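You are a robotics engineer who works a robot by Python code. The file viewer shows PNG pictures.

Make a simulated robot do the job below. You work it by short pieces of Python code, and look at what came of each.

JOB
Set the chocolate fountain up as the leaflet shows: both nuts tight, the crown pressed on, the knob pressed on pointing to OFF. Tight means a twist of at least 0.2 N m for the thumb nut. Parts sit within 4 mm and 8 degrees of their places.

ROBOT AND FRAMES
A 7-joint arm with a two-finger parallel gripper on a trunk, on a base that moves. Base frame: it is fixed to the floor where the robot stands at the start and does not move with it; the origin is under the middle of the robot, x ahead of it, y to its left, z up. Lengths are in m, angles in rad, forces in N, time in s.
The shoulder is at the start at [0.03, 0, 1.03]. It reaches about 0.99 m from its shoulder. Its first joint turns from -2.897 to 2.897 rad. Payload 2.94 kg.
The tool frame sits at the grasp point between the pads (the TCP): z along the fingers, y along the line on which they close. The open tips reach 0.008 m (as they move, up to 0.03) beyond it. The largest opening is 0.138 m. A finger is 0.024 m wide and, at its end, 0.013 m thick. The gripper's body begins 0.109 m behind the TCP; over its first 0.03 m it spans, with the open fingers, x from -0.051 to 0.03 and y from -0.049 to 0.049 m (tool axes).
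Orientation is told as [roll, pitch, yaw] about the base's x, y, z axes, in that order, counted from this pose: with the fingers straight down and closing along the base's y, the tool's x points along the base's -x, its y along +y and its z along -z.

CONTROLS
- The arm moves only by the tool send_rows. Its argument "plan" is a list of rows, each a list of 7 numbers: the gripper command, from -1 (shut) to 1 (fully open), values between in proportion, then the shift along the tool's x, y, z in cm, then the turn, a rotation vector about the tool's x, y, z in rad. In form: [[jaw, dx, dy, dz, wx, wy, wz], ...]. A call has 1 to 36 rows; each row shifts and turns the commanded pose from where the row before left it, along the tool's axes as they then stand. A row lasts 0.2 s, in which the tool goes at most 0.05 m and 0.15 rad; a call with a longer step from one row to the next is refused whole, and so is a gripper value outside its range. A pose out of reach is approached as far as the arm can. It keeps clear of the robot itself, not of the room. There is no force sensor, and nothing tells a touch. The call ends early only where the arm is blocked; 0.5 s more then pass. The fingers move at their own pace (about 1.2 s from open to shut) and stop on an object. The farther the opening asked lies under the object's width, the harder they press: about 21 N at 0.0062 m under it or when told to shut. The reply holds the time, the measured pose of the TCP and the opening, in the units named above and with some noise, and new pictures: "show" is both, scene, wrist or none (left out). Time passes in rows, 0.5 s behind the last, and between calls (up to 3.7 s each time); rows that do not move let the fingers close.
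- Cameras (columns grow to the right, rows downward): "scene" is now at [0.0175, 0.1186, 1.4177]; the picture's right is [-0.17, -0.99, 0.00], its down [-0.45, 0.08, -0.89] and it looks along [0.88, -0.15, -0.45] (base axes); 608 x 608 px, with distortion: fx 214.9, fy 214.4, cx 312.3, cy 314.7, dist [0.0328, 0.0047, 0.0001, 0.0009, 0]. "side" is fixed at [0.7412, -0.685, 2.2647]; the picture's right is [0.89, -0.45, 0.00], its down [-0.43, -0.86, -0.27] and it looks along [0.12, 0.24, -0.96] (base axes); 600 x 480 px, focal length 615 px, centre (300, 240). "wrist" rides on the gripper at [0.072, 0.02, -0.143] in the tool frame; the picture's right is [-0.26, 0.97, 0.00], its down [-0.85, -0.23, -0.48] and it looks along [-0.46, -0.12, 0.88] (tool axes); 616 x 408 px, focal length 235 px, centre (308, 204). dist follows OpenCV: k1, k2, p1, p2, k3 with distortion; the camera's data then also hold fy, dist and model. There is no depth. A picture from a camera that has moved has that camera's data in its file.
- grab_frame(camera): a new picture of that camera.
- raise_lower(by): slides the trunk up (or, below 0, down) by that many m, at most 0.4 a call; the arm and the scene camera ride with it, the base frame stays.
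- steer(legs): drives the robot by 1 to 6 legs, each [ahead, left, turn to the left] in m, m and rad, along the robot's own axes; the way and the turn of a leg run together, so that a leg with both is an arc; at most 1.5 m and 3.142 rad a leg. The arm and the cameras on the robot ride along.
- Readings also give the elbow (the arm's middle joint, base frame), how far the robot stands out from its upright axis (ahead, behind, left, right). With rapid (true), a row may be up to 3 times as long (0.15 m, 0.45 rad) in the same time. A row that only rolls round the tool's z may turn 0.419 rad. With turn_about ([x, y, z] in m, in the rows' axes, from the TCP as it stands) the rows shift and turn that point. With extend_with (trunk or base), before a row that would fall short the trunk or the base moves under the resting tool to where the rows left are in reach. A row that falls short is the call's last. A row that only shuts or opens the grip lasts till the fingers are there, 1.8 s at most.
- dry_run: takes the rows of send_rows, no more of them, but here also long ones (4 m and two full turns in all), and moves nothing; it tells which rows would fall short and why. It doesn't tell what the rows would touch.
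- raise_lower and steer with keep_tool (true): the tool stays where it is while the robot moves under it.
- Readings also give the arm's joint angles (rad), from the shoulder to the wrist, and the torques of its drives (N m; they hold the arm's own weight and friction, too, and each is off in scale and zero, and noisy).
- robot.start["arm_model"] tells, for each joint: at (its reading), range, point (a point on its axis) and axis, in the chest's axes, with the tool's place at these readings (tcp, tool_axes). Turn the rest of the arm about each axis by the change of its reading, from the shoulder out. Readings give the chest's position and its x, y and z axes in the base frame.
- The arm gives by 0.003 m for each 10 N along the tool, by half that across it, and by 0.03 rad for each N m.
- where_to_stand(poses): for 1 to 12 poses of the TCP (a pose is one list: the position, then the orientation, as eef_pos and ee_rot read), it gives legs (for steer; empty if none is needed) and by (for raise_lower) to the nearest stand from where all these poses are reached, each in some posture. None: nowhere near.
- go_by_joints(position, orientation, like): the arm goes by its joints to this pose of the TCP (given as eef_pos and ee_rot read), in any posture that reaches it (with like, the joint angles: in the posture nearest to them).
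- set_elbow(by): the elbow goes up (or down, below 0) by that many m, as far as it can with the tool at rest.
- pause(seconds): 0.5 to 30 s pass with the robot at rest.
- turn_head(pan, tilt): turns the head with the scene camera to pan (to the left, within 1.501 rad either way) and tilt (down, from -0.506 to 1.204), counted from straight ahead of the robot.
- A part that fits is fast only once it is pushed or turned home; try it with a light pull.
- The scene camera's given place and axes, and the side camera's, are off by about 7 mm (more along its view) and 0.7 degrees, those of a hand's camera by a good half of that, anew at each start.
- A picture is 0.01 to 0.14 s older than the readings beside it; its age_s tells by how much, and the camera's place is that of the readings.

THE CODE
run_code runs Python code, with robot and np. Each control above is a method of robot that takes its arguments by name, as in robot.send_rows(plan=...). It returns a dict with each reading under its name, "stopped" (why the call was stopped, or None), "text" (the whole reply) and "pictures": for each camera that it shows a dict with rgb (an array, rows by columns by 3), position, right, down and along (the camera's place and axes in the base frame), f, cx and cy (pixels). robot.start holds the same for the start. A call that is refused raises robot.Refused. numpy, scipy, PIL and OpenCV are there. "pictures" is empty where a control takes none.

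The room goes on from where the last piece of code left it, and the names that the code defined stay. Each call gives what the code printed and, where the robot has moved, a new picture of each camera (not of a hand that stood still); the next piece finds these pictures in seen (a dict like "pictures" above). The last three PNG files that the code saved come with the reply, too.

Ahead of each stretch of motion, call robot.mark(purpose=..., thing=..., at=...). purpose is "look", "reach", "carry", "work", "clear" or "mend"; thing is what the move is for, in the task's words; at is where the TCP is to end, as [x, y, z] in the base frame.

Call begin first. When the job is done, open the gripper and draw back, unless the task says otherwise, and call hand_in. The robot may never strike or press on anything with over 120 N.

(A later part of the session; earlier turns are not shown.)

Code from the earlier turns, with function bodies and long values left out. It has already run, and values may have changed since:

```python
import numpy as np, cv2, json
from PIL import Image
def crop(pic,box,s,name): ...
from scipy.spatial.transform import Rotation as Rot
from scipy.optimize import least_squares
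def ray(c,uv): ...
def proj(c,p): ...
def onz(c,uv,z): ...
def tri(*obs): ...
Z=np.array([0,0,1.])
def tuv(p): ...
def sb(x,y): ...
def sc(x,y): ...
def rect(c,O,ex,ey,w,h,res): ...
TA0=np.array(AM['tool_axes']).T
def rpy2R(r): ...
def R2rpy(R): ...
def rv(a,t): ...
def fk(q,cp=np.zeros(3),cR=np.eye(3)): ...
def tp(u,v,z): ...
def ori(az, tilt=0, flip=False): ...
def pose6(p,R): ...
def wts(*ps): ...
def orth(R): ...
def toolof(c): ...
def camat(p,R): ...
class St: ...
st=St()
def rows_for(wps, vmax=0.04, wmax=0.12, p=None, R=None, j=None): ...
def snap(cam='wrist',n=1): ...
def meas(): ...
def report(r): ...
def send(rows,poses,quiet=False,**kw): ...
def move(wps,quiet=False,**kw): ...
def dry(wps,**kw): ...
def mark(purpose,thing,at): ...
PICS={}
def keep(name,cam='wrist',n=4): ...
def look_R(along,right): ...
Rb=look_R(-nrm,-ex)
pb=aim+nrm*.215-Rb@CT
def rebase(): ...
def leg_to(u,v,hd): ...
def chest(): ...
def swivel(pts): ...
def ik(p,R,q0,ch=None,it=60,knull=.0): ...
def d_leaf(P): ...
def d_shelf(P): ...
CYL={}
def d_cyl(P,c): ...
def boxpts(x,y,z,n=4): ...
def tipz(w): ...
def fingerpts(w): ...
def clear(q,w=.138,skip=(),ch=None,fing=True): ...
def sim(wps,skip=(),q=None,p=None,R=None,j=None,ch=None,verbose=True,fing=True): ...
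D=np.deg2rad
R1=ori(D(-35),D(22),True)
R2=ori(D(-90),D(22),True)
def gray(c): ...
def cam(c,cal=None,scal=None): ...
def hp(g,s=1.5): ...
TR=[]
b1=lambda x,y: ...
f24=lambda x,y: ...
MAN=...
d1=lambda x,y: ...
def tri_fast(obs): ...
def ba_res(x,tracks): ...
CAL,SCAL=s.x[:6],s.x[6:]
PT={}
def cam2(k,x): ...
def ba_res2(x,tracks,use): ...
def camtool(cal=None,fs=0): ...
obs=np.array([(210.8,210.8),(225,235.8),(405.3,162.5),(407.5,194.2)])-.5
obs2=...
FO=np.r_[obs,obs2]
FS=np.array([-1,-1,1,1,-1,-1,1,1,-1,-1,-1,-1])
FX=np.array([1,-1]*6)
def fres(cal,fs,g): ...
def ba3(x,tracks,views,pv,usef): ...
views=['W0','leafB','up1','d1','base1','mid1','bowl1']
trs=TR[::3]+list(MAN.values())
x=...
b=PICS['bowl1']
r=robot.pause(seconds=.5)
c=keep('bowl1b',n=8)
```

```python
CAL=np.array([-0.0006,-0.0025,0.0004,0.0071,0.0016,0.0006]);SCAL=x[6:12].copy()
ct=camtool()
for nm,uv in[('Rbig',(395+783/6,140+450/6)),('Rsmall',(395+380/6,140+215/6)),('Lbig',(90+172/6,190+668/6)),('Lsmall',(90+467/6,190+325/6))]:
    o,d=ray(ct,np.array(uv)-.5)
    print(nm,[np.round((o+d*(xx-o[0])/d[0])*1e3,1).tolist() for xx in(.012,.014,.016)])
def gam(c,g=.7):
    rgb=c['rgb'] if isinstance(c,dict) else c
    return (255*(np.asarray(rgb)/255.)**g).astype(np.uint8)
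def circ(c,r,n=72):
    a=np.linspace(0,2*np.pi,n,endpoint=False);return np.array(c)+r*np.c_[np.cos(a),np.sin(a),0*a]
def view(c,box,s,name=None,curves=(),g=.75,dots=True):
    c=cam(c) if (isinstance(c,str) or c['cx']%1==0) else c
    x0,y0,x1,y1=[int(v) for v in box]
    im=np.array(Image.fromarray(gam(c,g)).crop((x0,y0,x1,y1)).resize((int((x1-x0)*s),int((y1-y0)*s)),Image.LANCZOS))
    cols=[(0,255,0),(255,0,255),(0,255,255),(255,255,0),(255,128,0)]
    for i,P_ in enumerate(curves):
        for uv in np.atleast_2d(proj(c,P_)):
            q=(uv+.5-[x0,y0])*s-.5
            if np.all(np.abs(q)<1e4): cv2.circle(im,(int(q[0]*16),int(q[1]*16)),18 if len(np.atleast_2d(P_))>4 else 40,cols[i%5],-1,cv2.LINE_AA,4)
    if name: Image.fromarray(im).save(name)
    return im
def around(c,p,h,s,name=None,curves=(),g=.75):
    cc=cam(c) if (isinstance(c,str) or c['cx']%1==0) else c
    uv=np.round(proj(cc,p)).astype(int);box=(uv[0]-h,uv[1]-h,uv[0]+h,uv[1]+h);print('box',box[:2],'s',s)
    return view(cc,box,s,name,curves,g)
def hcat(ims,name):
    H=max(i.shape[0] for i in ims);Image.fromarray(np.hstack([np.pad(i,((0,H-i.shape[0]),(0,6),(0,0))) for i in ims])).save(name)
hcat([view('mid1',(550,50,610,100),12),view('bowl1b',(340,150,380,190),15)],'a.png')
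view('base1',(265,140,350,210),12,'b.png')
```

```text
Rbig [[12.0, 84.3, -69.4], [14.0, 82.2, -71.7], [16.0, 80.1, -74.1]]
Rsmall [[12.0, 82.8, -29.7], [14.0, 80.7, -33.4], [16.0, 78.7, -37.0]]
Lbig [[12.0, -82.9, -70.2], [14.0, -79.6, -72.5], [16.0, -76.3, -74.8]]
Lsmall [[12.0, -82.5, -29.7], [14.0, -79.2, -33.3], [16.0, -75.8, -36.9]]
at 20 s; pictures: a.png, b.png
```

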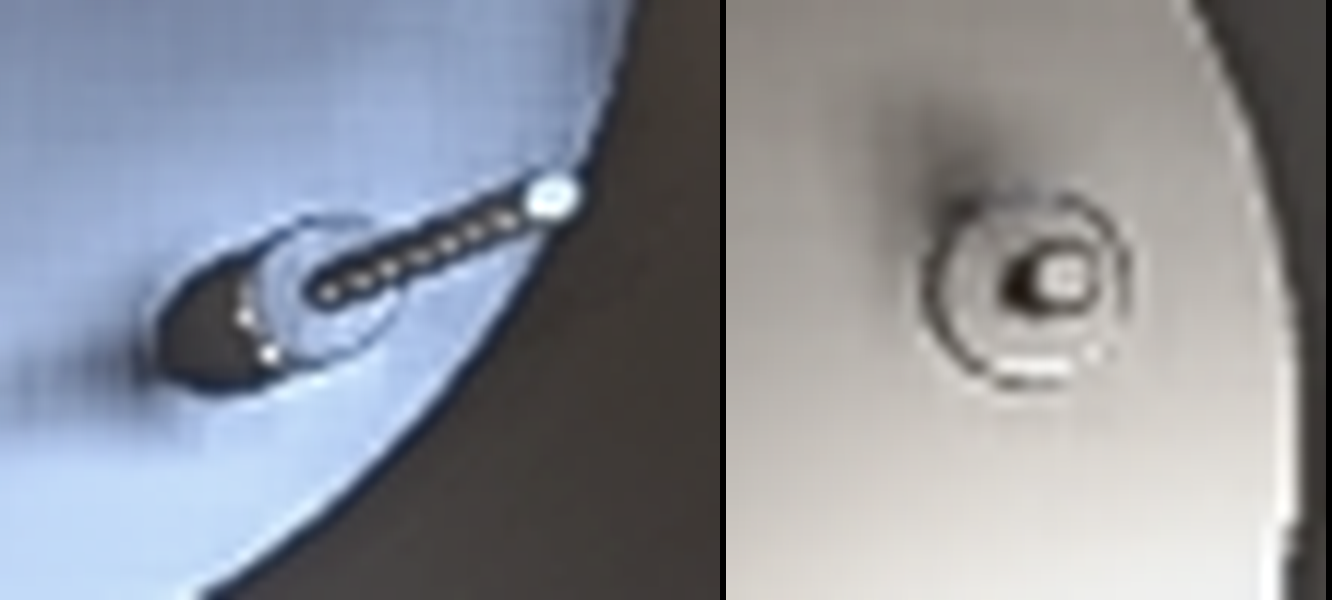

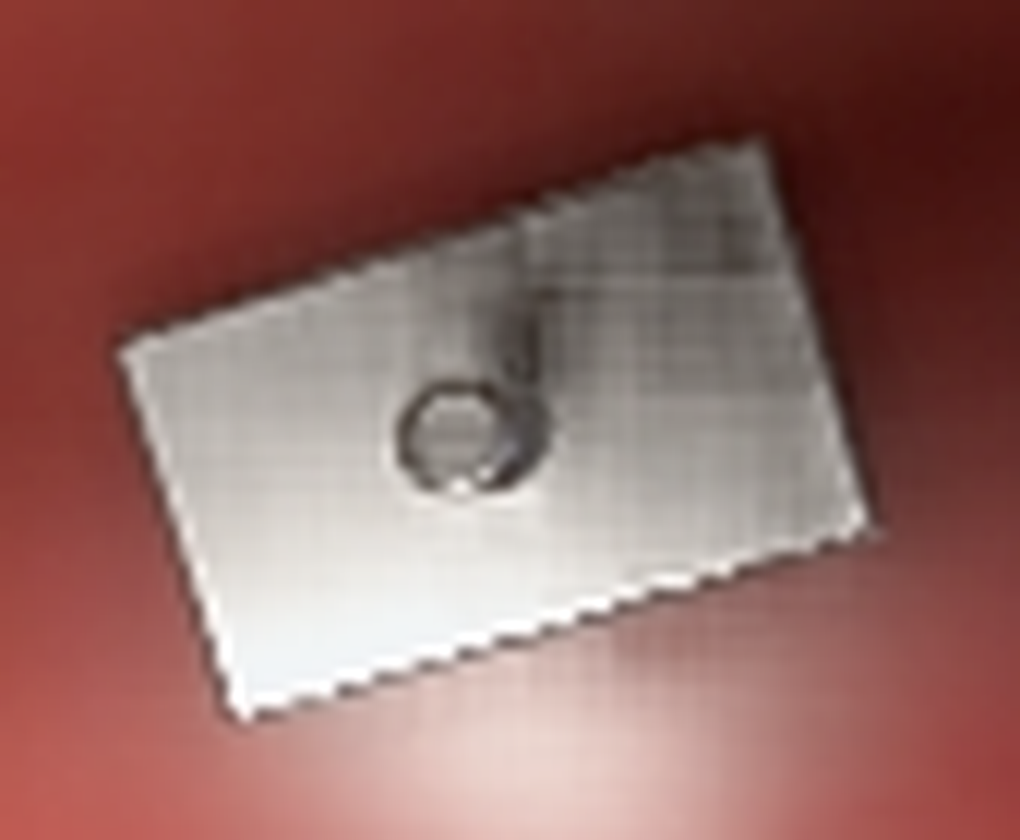

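```python
def tipz(w):
    s_=(.05-(.138-w)/2)/.068;return .008+.068*(np.sqrt(1-s_*s_)-np.cos(np.arcsin(.05/.068)))
def jaw(w): return float(np.clip(2*w/.1383-1,-1,1))
def torows(poses,p,R):
    rows=[]
    for pk,Rk,j in poses:
        rows.append([float(j)]+[float(x) for x in R.T@(pk-p)*100]+[float(x) for x in Rot.from_matrix(R.T@Rk).as_rotvec()]);p,R=pk,Rk
    return rows
def smooth(poses,p,R,hold=1):
    L=[(p,R,None)]*2+poses+[poses[-1]]*2;out=[]
    for i in range(1,len(L)-1):
        a,b,c=L[i-1],L[i],L[i+1]
        rr=.25*(Rot.from_matrix(b[1].T@a[1]).as_rotvec()+Rot.from_matrix(b[1].T@c[1]).as_rotvec())
        out.append((.25*a[0]+.5*b[0]+.25*c[0],b[1]@Rot.from_rotvec(rr).as_matrix(),b[2] if b[2] is not None else poses[0][2]))
    return out+[out[-1]]*hold
def move(wps,quiet=False,hold=1,vmax=.045,wmax=.135,sm=True):
    _,poses=rows_for(wps,vmax=vmax,wmax=wmax)
    poses=smooth(poses,st.p,st.R,hold) if sm else poses+[poses[-1]]*hold
    return send(torows(poses,st.p,st.R),poses,quiet)
def grip(j,quiet=False):
    poses=[(st.p,st.R,j)];return send(torows(poses,st.p,st.R),poses,quiet)
def px(box,s,X,Y): return (box[0]+X/s-.5,box[1]+Y/s-.5)
rebase()
B1=cam('bowl1b')
sN=onz(B1,px((340,150),15,1060-726,275),.858)
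sF=onz(B1,np.array(f24(637,461))+[.75,-.85],.858);hl=onz(B1,np.array(f24(754,434))+[.75,-.85],.8265)
print(tuv(sN),tuv(sF),tuv(hl))
mid=(sN+sF)/2;dd=tuv(sF-sN);azb=np.arctan2(dd[1],dd[0])-np.pi/2;print(np.degrees(azb))
Rg=ori(azb,D(22),True);pg=np.r_[mid[:2],.840]-Rg@np.array([-.003,0,tipz(.122)]);print(tuv(pg))
CYL['bowlrim']=(.699,-.865,.0,.8,.8)
sim([(pg+Z*.035,Rg,1)])
mark('reach','bowl',pg)
move([(pg+Z*.03,Rg,1)],vmax=.03)
c=keep('bowl2');hcat([view(c,(150,80,480,330),4,None,[np.array([sN,sF,hl])])],'a.png')
```

```text
[ 0.6388 -0.8644  0.858 ] [ 0.7533 -0.8656  0.858 ] [ 0.6961 -0.8646  0.8265]
-90.60266313925904
[ 0.6961 -0.862   0.8554]
n 5 ikerr 0.0000 q [ 0.21  0.95 -0.27  1.5  -0.26  0.59 -1.71] limit margin 1.02 clear []
t 21.1 tcp(uvz) [ 0.6986 -0.8615  0.885 ] err mm [ 2.5  0.5 -0.4] rot err [ 0.    -0.001 -0.001] w 0.1383 stopped None
  q [0.204, 0.967, -0.284, 1.497, -0.234, 0.581, -1.721] tau [-0.58, -17.65, -2.8, -5.42, -0.54, 0.04, 0.12] elbow [ 0.4865 -0.6177  1.377 ] chest [ 0.146  -0.5469  1.1998]
at 21 s; pictures: scene, wrist, side, a.png
```

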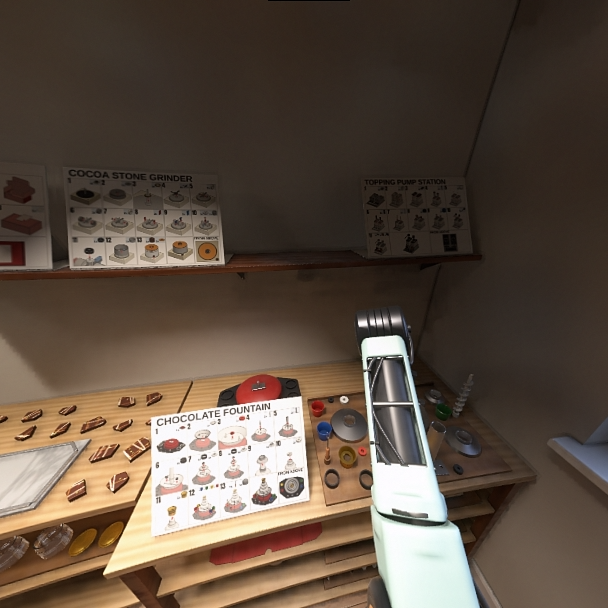

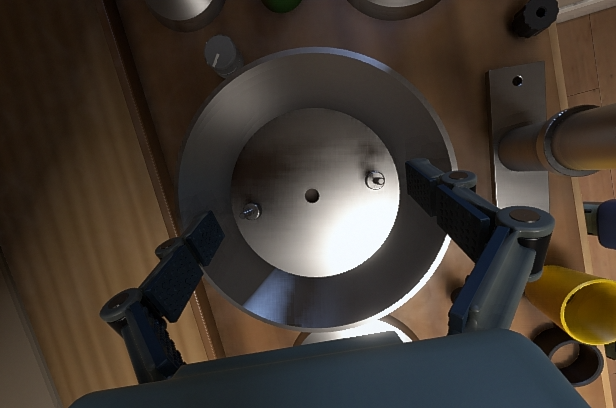

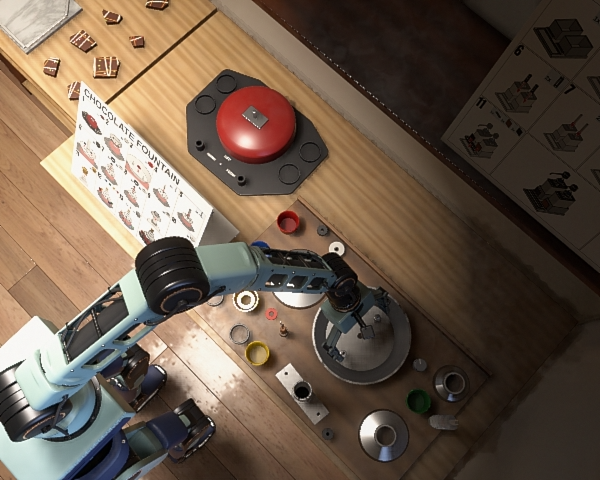

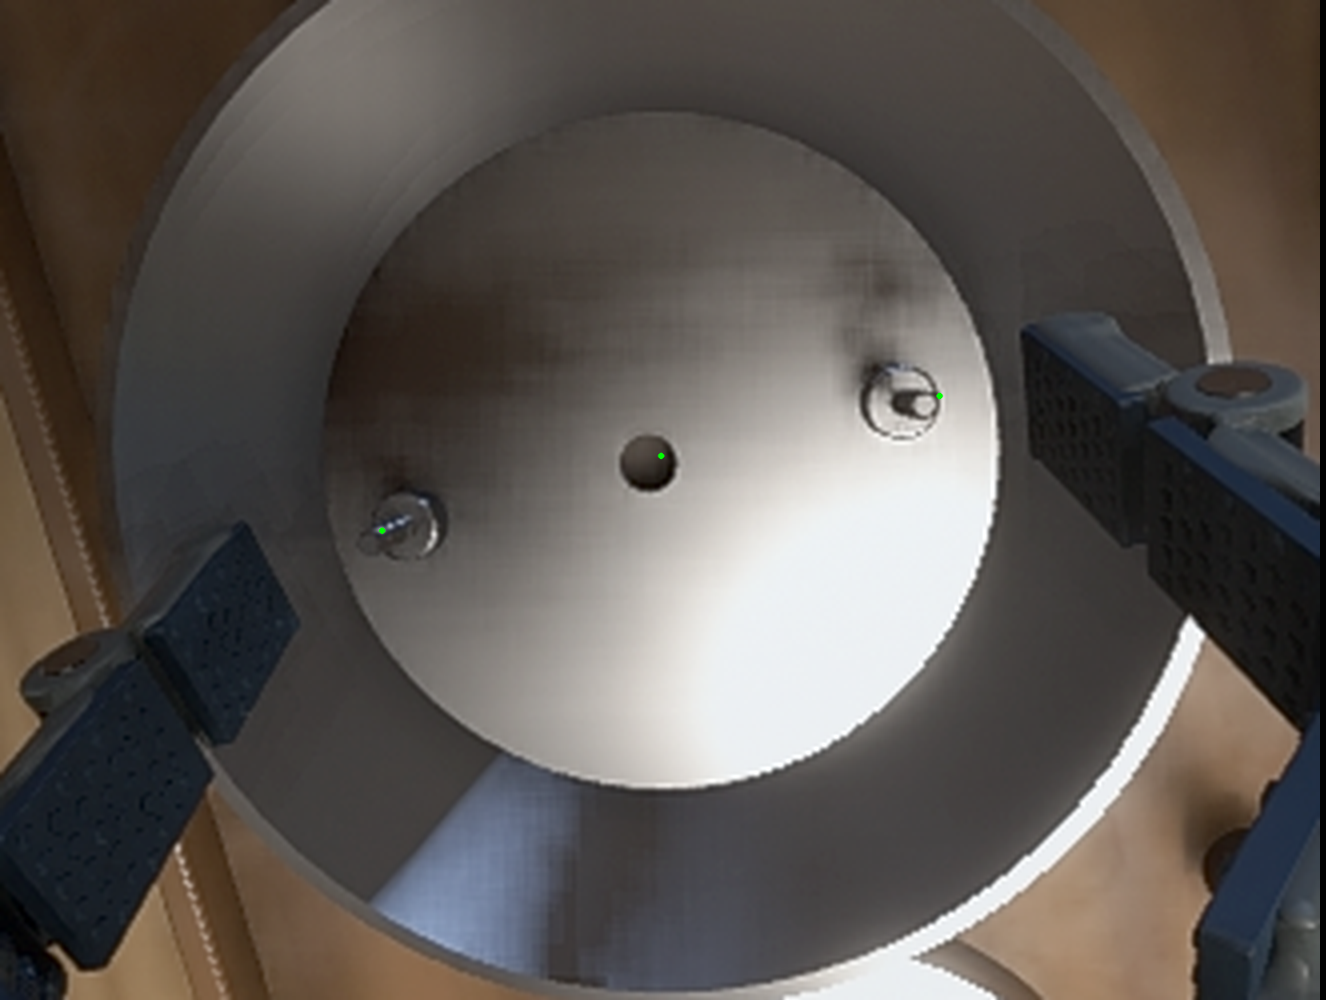

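```python
def shift(a,b,box):
    x0,y0,x1,y1=box;A=gray(a).astype(np.float32);B=gray(b).astype(np.float32)
    W_=np.array([[1,0,x0],[0,1,y0]],np.float32)
    _,W_=cv2.findTransformECC(A[y0:y1,x0:x1],B,W_,cv2.MOTION_TRANSLATION,(3,50,1e-5),None,3)
    return W_[:,2]-[x0,y0]
b=PICS['bowl2'];hl=np.r_[hl[:2],.8265]
for i in range(4):
    r=robot.pause(seconds=.5);st.last=r;c=snap(n=2);p,R=toolof(c)
    print(r['t'],'pic',shift(b,c,(240,150,400,240)),'pred',proj(cam(c),hl)-proj(cam(b),hl),'tool',tuv(p),'eef',tuv(np.array(r['eef_pos'])),r['joint angles'],c['age_s'])
```

```text
21.6 pic [ 0.2459 -0.3522] pred [ 0.1596 -0.3566] tool [ 0.6988 -0.8612  0.885 ] eef [ 0.6967 -0.8624  0.8849] [0.204, 0.967, -0.284, 1.497, -0.236, 0.579, -1.721] 0.081
22.1 pic [ 0.2843 -0.317 ] pred [ 0.2134 -0.3623] tool [ 0.6988 -0.8612  0.8851] eef [ 0.6967 -0.8624  0.8851] [0.204, 0.967, -0.284, 1.497, -0.236, 0.579, -1.721] 0.091
22.6 pic [ 0.3006 -0.2993] pred [ 0.2134 -0.3623] tool [ 0.6988 -0.8612  0.8851] eef [ 0.6967 -0.8624  0.885 ] [0.204, 0.967, -0.284, 1.497, -0.236, 0.579, -1.721] 0.101
23.1 pic [ 0.2758 -0.2985] pred [ 0.19   -0.3634] tool [ 0.6988 -0.8612  0.8851] eef [ 0.6967 -0.8624  0.885 ] [0.204, 0.967, -0.284, 1.497, -0.236, 0.579, -1.721] 0.111
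at 23 s; pictures: scene, wrist, side
```

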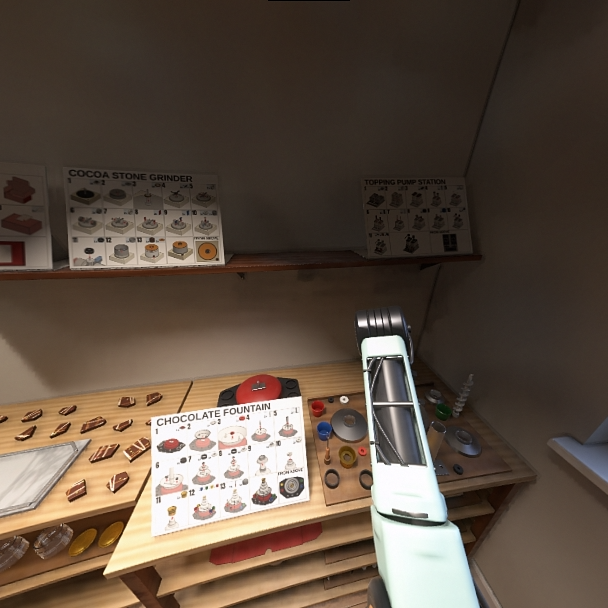

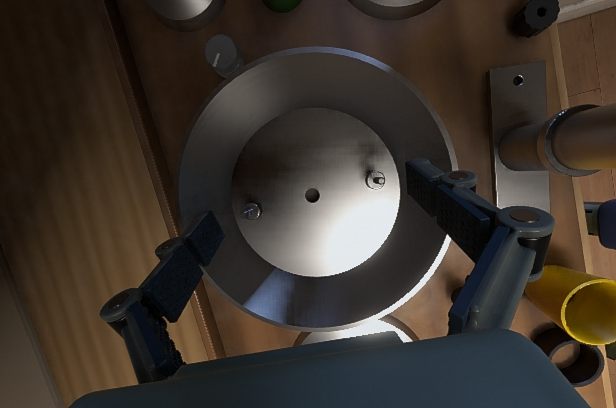

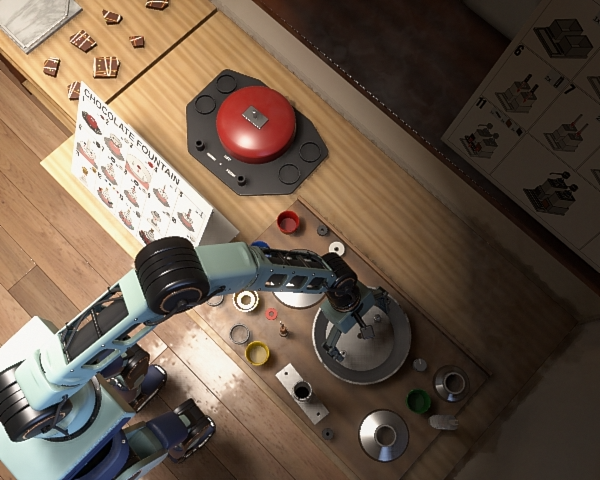

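```python
CT=np.array([0.072,0.02,-0.143])
def rdiff(Ra,Rb): return Rot.from_matrix(Rb@Ra.T).as_rotvec()
def rexp(v): return Rot.from_rotvec(v).as_matrix()
def reads(r=None,c=None):
    r=r or st.last;c=c or snap()
    t,Rt,_,_=fk(np.array(r['joint angles']),*chest())
    return (np.array(r['eef_pos']),rpy2R(r['ee_rot'])),(t,Rt),toolof(c)
def fused(c=None,wc=.35):
    e,f,k=reads(None,c)
    pm=.78*e[0]+.14*f[0]+.08*k[0];Rm=rexp(.3*rdiff(e[1],f[1])+.3*rdiff(e[1],k[1]))@e[1]
    return pm+wc*(st.p-pm),rexp(wc*.6*rdiff(Rm,st.R))@Rm
st.n=2;STAT=[]
def report(r,learn=False):
    e,f,k=reads(r);pm,Rm=fused(wc=0)
    STAT.append([np.r_[x[0]-st.p,rdiff(st.R,x[1])] for x in(e,f,k)])
    print('t',r['t'],'tcp',tuv(pm),'err mm',np.round((tuv(pm)-tuv(st.p))*1e3,1),'rot mrad',np.round(tuv(rdiff(st.R,Rm))*1e3,0),'w',r['width'],r['stopped'] or '')
    print('  q',r['joint angles'],'tau',r['joint torques'],'chest z',r['chest position'][2])
def learn():
    pm,Rm=fused(wc=0);st.n+=1;g=max(1/st.n,.15)
    st.p=st.p+g*(pm-st.p);st.R=rexp(g*rdiff(st.R,Rm))@st.R
def rebase():
    st.p,st.R=fused(wc=0);st.n=1
def setpose(c,p,R):
    c.update({k:v for k,v in camat(p,R).items()});c['tool']=(p,R);return c
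def keep(name,cam='wrist',n=4,wc=.35):
    c=snap(cam,n);c['width']=st.last['width']
    if cam=='wrist': c['given']=toolof(c);c['r']={k:v for k,v in st.last.items() if k!='pictures'};c['cmd']=(st.p.copy(),st.R.copy());setpose(c,*fused(c,wc))
    PICS[name]=c;return c
# older views
def mixR(k,Rc): 
    Rg=toolof(PICS[k])[1];return rexp(.5*rdiff(Rg,Rc))@Rg
old={'W0':(np.array([.3838,-.093,1.0699]),rexp(.4*rdiff(TA0,rpy2R([.001,.001,-.002])))@orth(TA0)),
'leafB':(pb+np.array([-.0003,0,-.0007]),mixR('leafB',Rb)),'up1':(np.array([.5902,-.0802,1.1425]),mixR('up1',rpy2R([-.166,-.539,.644]))),
'd1':(np.array([.9008,-.3455,1.143]),mixR('d1',rpy2R([-.163,-.537,.987]))),
'base1':(tp(.8837,-.3152,.9652),mixR('base1',ori(0,D(22),True))),'mid1':(tp(.7888,-.5306,1.0304),mixR('mid1',R1)),
'bowl1':(tp(.6955,-.8488,.971),mixR('bowl1b',R2)),'bowl1b':(tp(.6955,-.8488,.971),mixR('bowl1b',R2))}
for k,(p,R) in old.items():
    print(k,tuv(toolof(PICS[k])[0]-p)*1e3);setpose(PICS[k],p,R)
st.p=st.p+tp(.0005,-.0002,-.0006);report(st.last);print(np.array(STAT[-1])*1e3)
c=keep('bowl2',n=8)
v2=lambda X,Y:np.array(px((150,80),4,X,Y))+[.28,-.31]
MAN['hole']['bowl2']=v2(648,463);MAN['studN']['bowl2']=v2(923,404);MAN['studF']['bowl2']=v2(373,540)
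hcat([view(c,(480,0,580,110),9),view('bowl1b',(430,30,500,130),9)],'a.png')
```

```text
W0 [ 0.274  -0.1255  0.704 ]
leafB [-1.7837 -0.4236  0.8327]
up1 [1.5483 0.672  0.6875]
d1 [1.5993 0.7098 0.005 ]
base1 [ 1.2738  1.0509 -1.394 ]
mid1 [ 3.7831 -1.1255 -0.3364]
bowl1 [ 0.3629 -0.2507  1.2986]
bowl1b [-0.6885  0.6096  0.6875]
t 23.1 tcp [ 0.6969 -0.8621  0.885 ] err mm [0.3 0.1 0.2] rot mrad [-0.  1.  3.] w 0.1383 
  q [0.204, 0.967, -0.284, 1.497, -0.236, 0.579, -1.721] tau [-0.2, -18.23, -2.42, -5.55, -0.52, 0.19, 0.06] chest z 1.1998
[[ 0.125  -0.1106  0.2049 -1.5674  1.4271  3.4305]
 [-0.0379  0.8613  0.2551 -0.1639  1.3261  4.8615]
 [ 1.462   1.9542  0.4669  1.0704 -0.0488  1.6378]]
at 23 s; pictures: a.png
```

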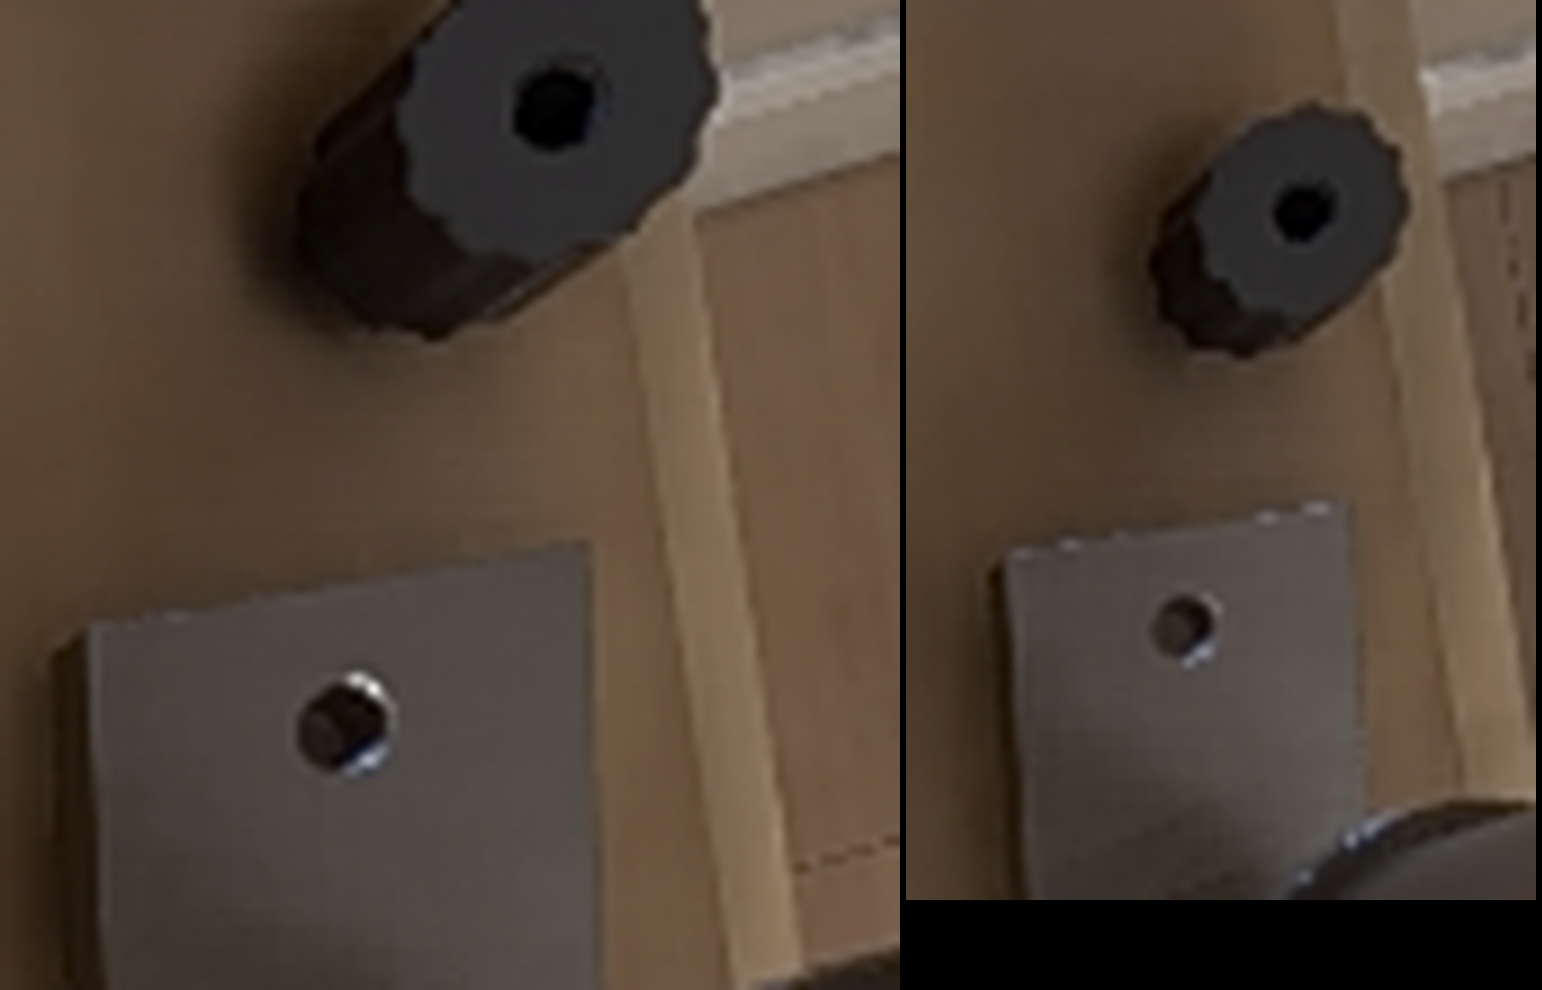

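```python
MAN['nut2']['bowl2']=px((480,0),9,556,105);MAN['nut2']['bowl1b']=px((430,30),9,1304-906,211)
MAN['fhole2']['bowl2']=px((480,0),9,348,722);MAN['fhole2']['bowl1b']=px((430,30),9,1186-906,629)
MAN['flc1']=dict(bowl2=px((480,0),9,92,625),bowl1b=px((430,30),9,1008-906,556))
MAN['flc2']=dict(bowl2=px((480,0),9,594,541),bowl1b=px((430,30),9,1347-906,505))
for k in['hole','studN','studF']: MAN[k]['bowl1b']=np.array(MAN[k]['bowl1'])+[.75,-.85]
MAN['studN']['bowl1b']=px((340,150),15,1060-726,275)
bb=lambda X,Y:px((265,140),12,X,Y)
MAN['shaft']['base1']=bb(459,437);MAN['bossBR']['base1']=bb(764,136);MAN['bossFR']['base1']=bb(878,532);MAN['bossFL']['base1']=bb(236,724)
FS_=0.
def runba(trs,views,usef=1,sig=(.0005,.0015),x0=None):
    nv=len(views)
    def res(x):
        cal,scal,fs,g=x[:6],x[6:12],x[12]*usef,x[13:20];dv=x[20:].reshape(-1,6);C={}
        for k in {a for o in trs for a in o}:
            if k in views: C[k]=cam(k,cal+dv[views.index(k)]);C[k]['f']=235*(1+fs)
            else: C[k]=cam(k,cal,scal)
        r=[]
        for o in trs:
            p=tri_fast([(C[k],uv) for k,uv in o.items()])
            for k,uv in o.items(): r+=list((proj(C[k],p)-np.array(uv))/(.3 if 'leafB' in o else .35))
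        return np.r_[r,cal[:3]/.004,cal[3:]/.007,scal[:3]/.01,scal[3:]/.012,x[12]/.02,fres(cal,fs,g),(dv/np.array([sig[0]]*3+[sig[1]]*3)).ravel()]
    x0=np.r_[CAL,SCAL,0,.012,.011,.007,-.03,-.037,-.07,.0692,np.zeros(6*nv)]
    s=least_squares(res,x0,loss='soft_l1',x_scale=.003,max_nfev=15);x=s.x
    sd=np.sqrt(np.diag(np.linalg.inv(s.jac.T@s.jac)))
    print('cost',round(s.cost,1),'cal',x[:6],'sd',sd[:6],'f',x[12],sd[12],'fing',x[13:20]);print(np.round(x[20:].reshape(-1,6)*1e3,1).tolist())
    return x
views=['W0','leafB','up1','d1','base1','mid1','bowl1','bowl1b','bowl2']
xa=runba(TR[::3]+list(MAN.values()),views,1);xb=runba(TR[::3]+list(MAN.values()),views,0)
```

```text
cost 52.6 cal [-0.0001 -0.0035  0.0027  0.0036  0.0006 -0.0001] sd [0.0004 0.0006 0.0016 0.002  0.0019 0.0014] f -0.008397340424002097 0.004160024402335055 fing [ 0.0115  0.0113  0.0071 -0.0261 -0.0326 -0.0653  0.0693]
[[0.2, -0.0, 0.1, -0.1, 1.0, -0.5], [-1.3, -0.3, -1.0, 0.9, -2.2, 2.1], [0.4, 0.3, 0.4, -1.8, 1.3, -0.7], [-0.0, 0.1, 0.0, -0.6, 0.2, -0.0], [0.1, 0.3, 1.7, -0.4, 0.2, -0.2], [-0.4, -1.0, -1.3, 1.0, -2.5, -0.3], [0.2, -0.2, -0.1, 1.0, 1.3, 0.1], [-0.1, 0.2, 0.1, -0.6, -0.3, -1.2], [0.3, 0.1, -0.0, -0.3, 0.0, 2.0]]
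cost 54.7 cal [-0.0002 -0.0031  0.0001  0.0039  0.0012  0.    ] sd [0.0004 0.0007 0.001  0.002  0.0019 0.0014] f -1.7079717256280822e-21 0.020000000000000004 fing [ 0.0115  0.0114  0.0066 -0.0269 -0.0334 -0.0665  0.0697]
[[0.2, 0.0, -0.1, -0.6, 0.6, -0.7], [-1.2, -0.2, -0.7, 0.7, -1.8, 2.8], [0.3, 0.1, 0.5, -1.1, 1.6, -0.4], [-0.0, -0.0, -0.1, -0.1, 0.6, -0.2], [0.1, 0.2, 1.9, -0.2, 0.2, -0.2], [-0.4, -1.1, -1.6, 1.0, -3.1, -0.3], [0.2, -0.2, -0.2, 1.0, 1.4, 0.2], [-0.1, 0.2, 0.0, -0.6, -0.2, -1.1], [0.3, 0.1, 0.2, -0.5, -0.2, 2.1]]
at 23 s; pictures: none, as the robot has not moved
```

```python
CAL=xb[:6].copy();SCAL=xb[6:12].copy();DV={k:xb[20:].reshape(-1,6)[i] for i,k in enumerate(views)}
def camv(k): return cam(k,CAL+DV[k]) if k in DV else cam(k)
for k,o in MAN.items():
    PT[k]=tri_fast([(camv(a),b) for a,b in o.items()]);print(k,tuv(PT[k]))
sN,sF=PT['studN'],PT['studF'];zt=(sN[2]+sF[2])/2
sN=onz(cam('bowl2'),MAN['studN']['bowl2'],zt);sF=onz(cam('bowl2'),MAN['studF']['bowl2'],zt);print(tuv(sN),tuv(sF))
mid=(sN+sF)/2;dd=tuv(sF-sN);azb=np.arctan2(dd[1],dd[0])-np.pi/2;print(np.degrees(azb))
Rg=ori(azb,D(22),True);pg=np.r_[mid[:2],zt-.0175]-Rg@np.array([-.003,0,tipz(.122)]);print(tuv(pg))
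move([(pg,Rg,1)],vmax=.015);learn()
c=keep('bowl3');view(c,(150,80,480,330),4,'a.png',[np.array([sN,sF,PT['hole']])])
```

```text
shaft [ 0.9042 -0.3104  0.9052]
bossBR [ 0.9239 -0.3385  0.874 ]
holdL [ 0.7666 -0.2445  0.8379]
holdR [ 0.774  -0.3885  0.837 ]
kshaft [ 0.7704 -0.3162  0.8188]
cBR [ 0.9531 -0.4552  0.8166]
hole [ 0.6971 -0.8643  0.8237]
white [ 0.8116 -0.6812  0.8249]
nut1 [ 0.8217 -0.6235  0.8263]
studN [ 0.6392 -0.8643  0.8561]
studF [ 0.7547 -0.8652  0.8546]
fhole [ 0.5158 -0.8005  0.8166]
seal [ 0.5893 -0.6777  0.8164]
nut2 [ 0.4862 -0.9601  0.8267]
fhole2 [ 0.5025 -0.916   0.8159]
bossFR [ 0.8896 -0.3413  0.8773]
bossFL [ 0.8861 -0.2819  0.8757]
cFR [ 0.8735 -0.4586  0.8138]
red [ 0.7733 -0.5535  0.8492]
cBL [ 0.9382 -0.1617  0.8181]
flc1 [ 0.5235 -0.9309  0.8174]
flc2 [ 0.4829 -0.925   0.8202]
[ 0.6394 -0.8648  0.8553] [ 0.7546 -0.865   0.8553]
-90.12080268779779
[ 0.697  -0.8619  0.8532]
t 24.5 tcp [ 0.697  -0.8618  0.8535] err mm [-0.   0.1  0.3] rot mrad [ 0.  1. -6.] w 0.1383 
  q [0.206, 1.031, -0.283, 1.477, -0.237, 0.539, -1.698] tau [0.05, -18.15, -2.43, -5.71, -0.46, 0.2, 0.08] chest z 1.1998
at 25 s; pictures: scene, wrist, side, a.png
```

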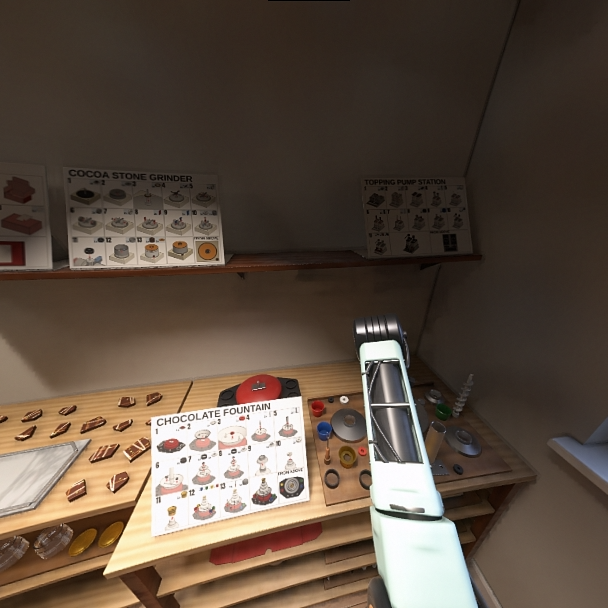

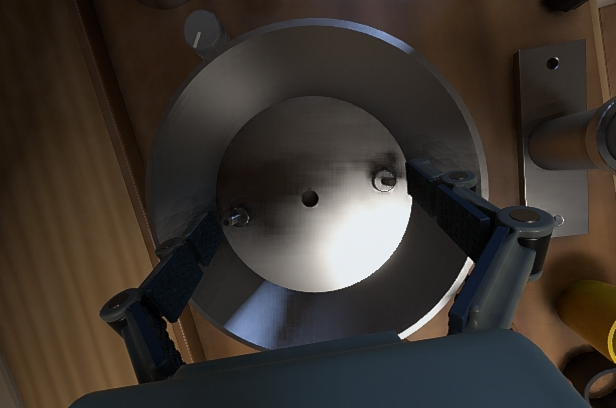

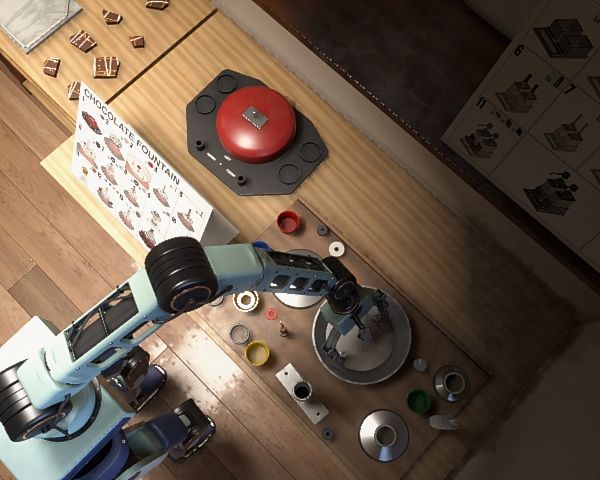

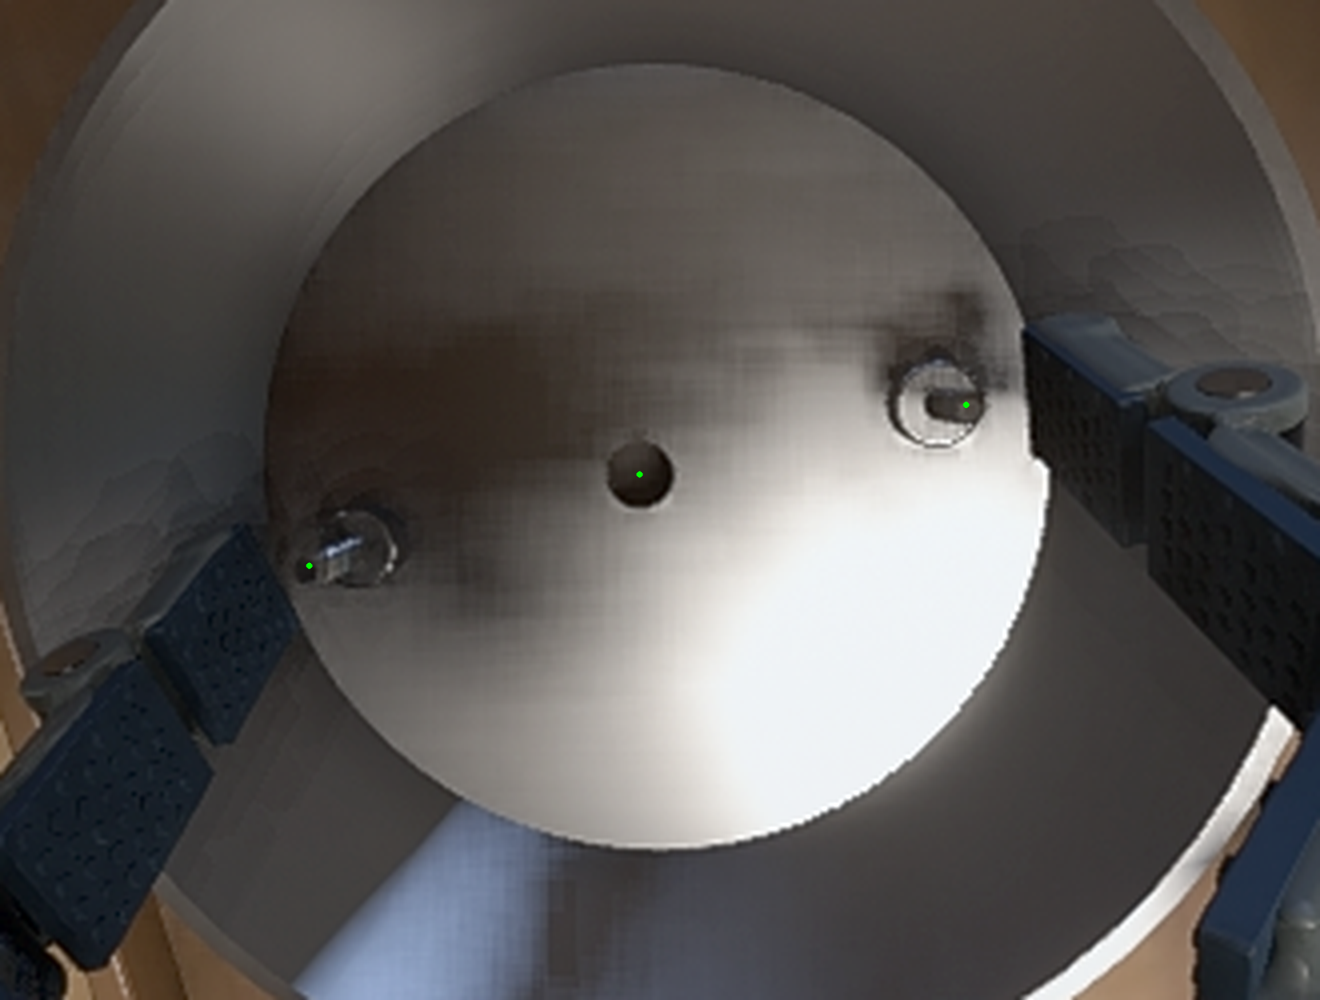

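```python
grip(-1)
c=keep('bowl4')
if .112<st.last['width']<.128:
    mark('carry','bowl',tp(.904,-.31,.92))
    move([(st.p+Z*.012,None,-1,.012),(st.p+Z*.06,None,-1,.025)])
    c2=keep('bowl5')
    hcat([view(c,(190,120,450,280),3),view(c2,(190,120,450,280),3)],'a.png')
```

```text
t 25.6 tcp [ 0.6972 -0.8615  0.8537] err mm [0.3 0.3 0.3] rot mrad [0. 1. 3.] w 0.1217 
  q [0.206, 1.031, -0.281, 1.478, -0.241, 0.538, -1.702] tau [0.22, -18.45, -2.77, -5.89, -0.5, 0.28, -0.06] chest z 1.1998
t 27.2 tcp [ 0.6981 -0.8623  0.9132] err mm [ 1.1 -0.4 -0.2] rot mrad [-0.  1.  3.] w 0.1217 
  q [0.213, 0.908, -0.271, 1.506, -0.253, 0.623, -1.735] tau [-0.52, -20.5, -3.7, -6.76, -0.82, 0.2, 0.09] chest z 1.1998
at 27 s; pictures: scene, wrist, side, a.png
```

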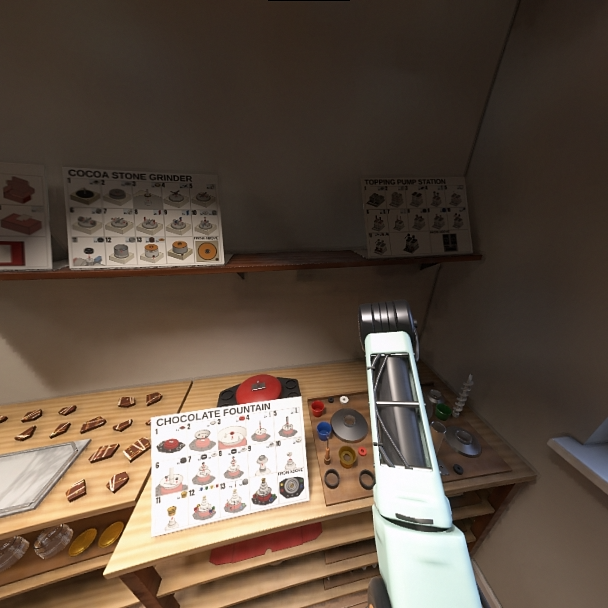

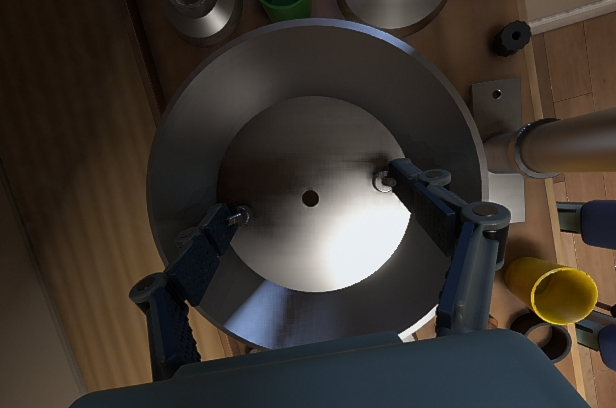

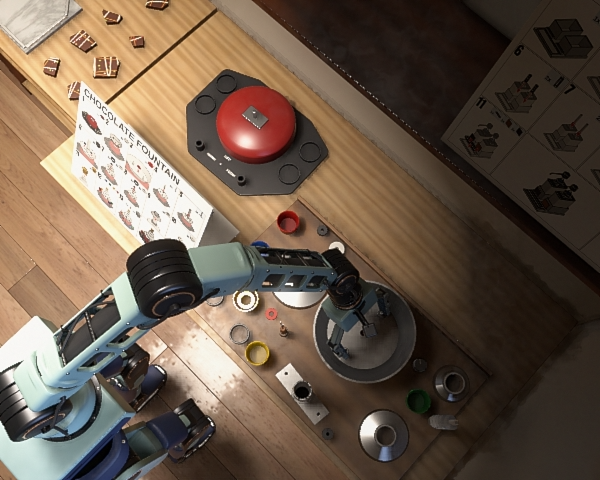

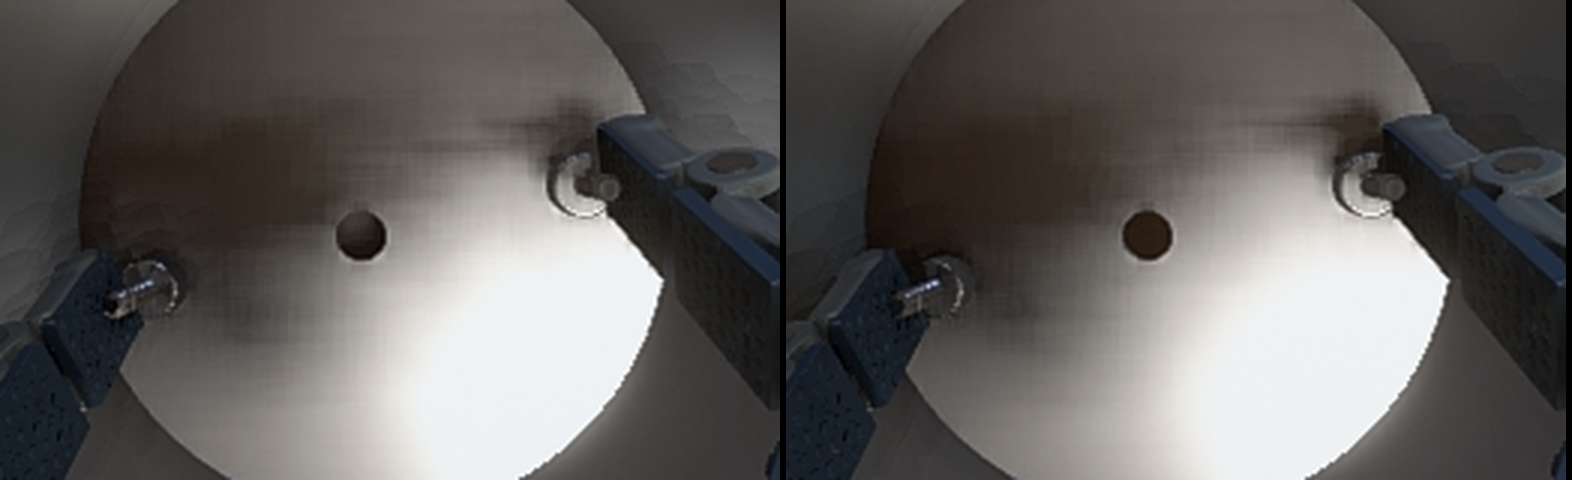

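```python
Bc=camv('base1');cs=[tuv(onz(Bc,uv,.8755)) for uv in[bb(117,350),bb(764,136),bb(878,532),bb(236,724)]];cs=np.array(cs);print(cs,cs.mean(0))
print([np.degrees(np.arctan2(*(cs[a]-cs[b])[[0,1]]*[-1,1])) for a,b in[(0,1),(3,2)]],[np.degrees(np.arctan2(*(cs[a]-cs[b])[[1,0]])) for a,b in[(0,3),(1,2)]])
YAW=D(2.9)
pt,Rt=PICS['bowl4']['tool']
hl=onz(cam('bowl4'),px((190,120),3,361,235),.8237);print(tuv(hl))
g_h=Rt.T@(hl-pt)
Rp=rv(Z,YAW+np.pi/2+D(.12))@st.R
FC=tp(.9045,-.3105,0)
pp=FC+Z*.927-Rp@g_h;print(tuv(pp))
def yawed(a): return rv(Z,a)@st.R
wps=[(tp(.74,-.80,.965),yawed(D(12)),-1),(tp(.86,-.55,.985),yawed(D(60)),-1),(pp+tp(0,-.02,.025),Rp,-1),(pp,Rp,-1,.015)]
sim(wps,skip=('motor',))
move(wps,vmax=.035,wmax=.11)
c=keep('bowl6');around(c,FC+Z*.927,20,20,'a.png',[circ(FC+Z*.9052,.0038,24)])
```

```text
[[ 0.9203 -0.2798  0.8755]
 [ 0.924  -0.3391  0.8755]
 [ 0.8888 -0.3408  0.8755]
 [ 0.8858 -0.2817  0.8755]] [ 0.9047 -0.3103  0.8755]
[np.float64(3.5839292586284737), np.float64(2.976636776805693)] [np.float64(3.182040346851457), np.float64(2.8049101103688394)]
[ 0.6969 -0.8643  0.8237]
[ 0.9019 -0.3104  0.9568]
n 34 ikerr 0.0000 q [-0.23  1.11  0.27  0.93 -0.49  0.79 -2.59] limit margin 0.38 clear []
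t 32.4 tcp [ 0.9019 -0.3107  0.9552] err mm [ 0.  -0.3 -1.6] rot mrad [2. 0. 3.] w 0.1217 
  q [-0.239, 1.108, 0.25, 0.935, -0.464, 0.78, -2.597] tau [0.43, -24.6, 2.19, -9.45, -0.44, -0.67, 0.02] chest z 1.1983
box (np.int64(290), np.int64(178)) s 20
at 32 s; pictures: scene, wrist, side, a.png
```

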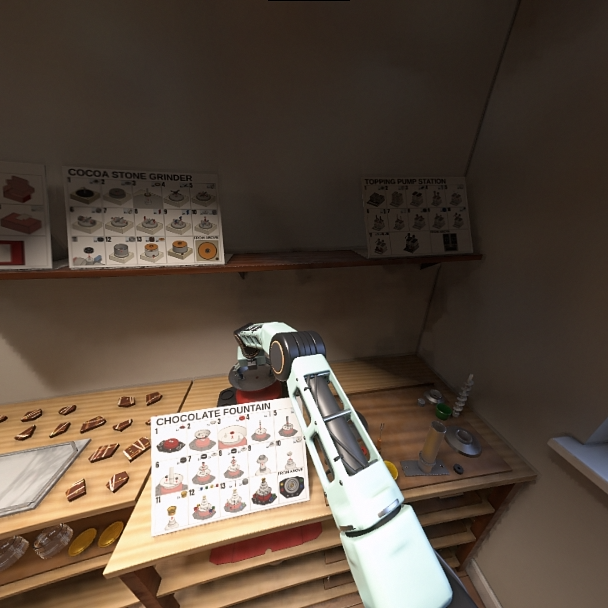

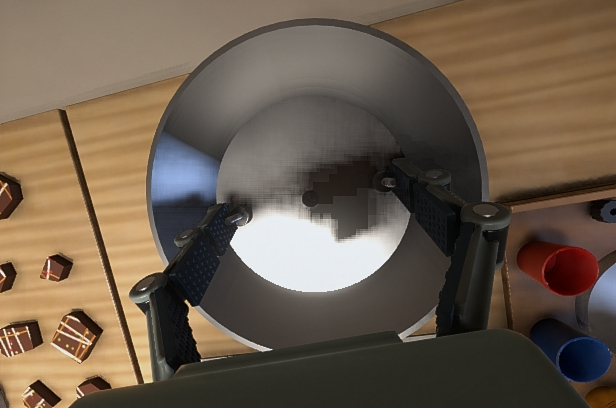

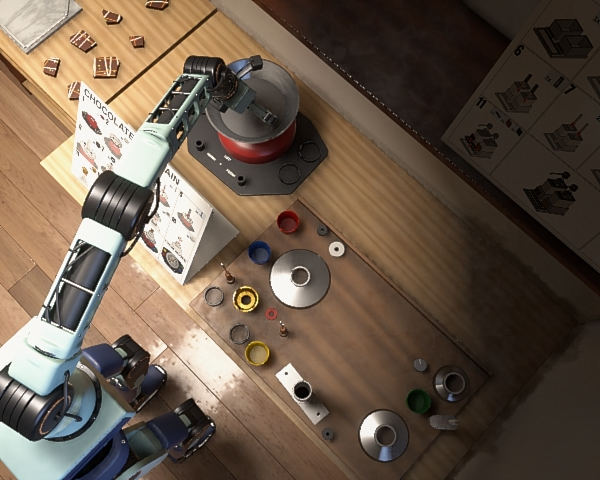

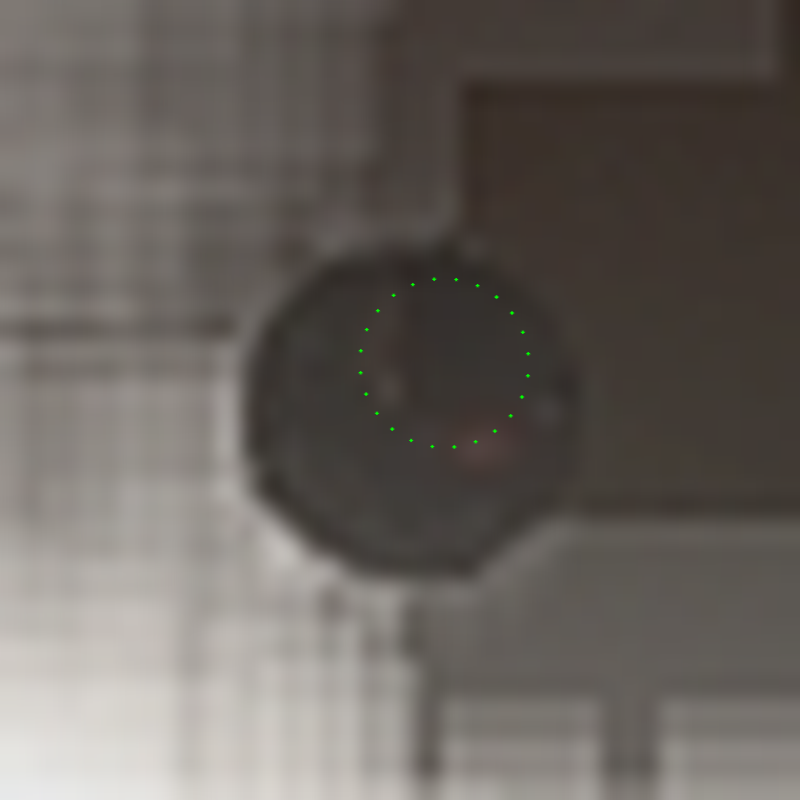

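```python
move([(pp-Z*.028,None,-1,.01)])
c=keep('bowl7',n=10);im=around(c,FC+Z*.9,20,20,None,[circ(FC+Z*.9052,.0045,24)],g=.6)
im2=around(c,FC+Z*.9,20,20,None,[],g=1).astype(float);im2=np.clip((im2-15)*4,0,255).astype(np.uint8);hcat([im,im2],'a.png')
```

```text
t 34.0 tcp [ 0.9022 -0.311   0.9266] err mm [ 0.3 -0.6 -2.3] rot mrad [1. 2. 3.] w 0.1217 
  q [-0.243, 1.154, 0.239, 0.929, -0.475, 0.744, -2.585] tau [0.12, -24.81, 1.87, -9.36, -0.44, -0.7, -0.06] chest z 1.1983
box (np.int64(289), np.int64(178)) s 20
box (np.int64(289), np.int64(178)) s 20
at 34 s; pictures: scene, wrist, side, a.png
```

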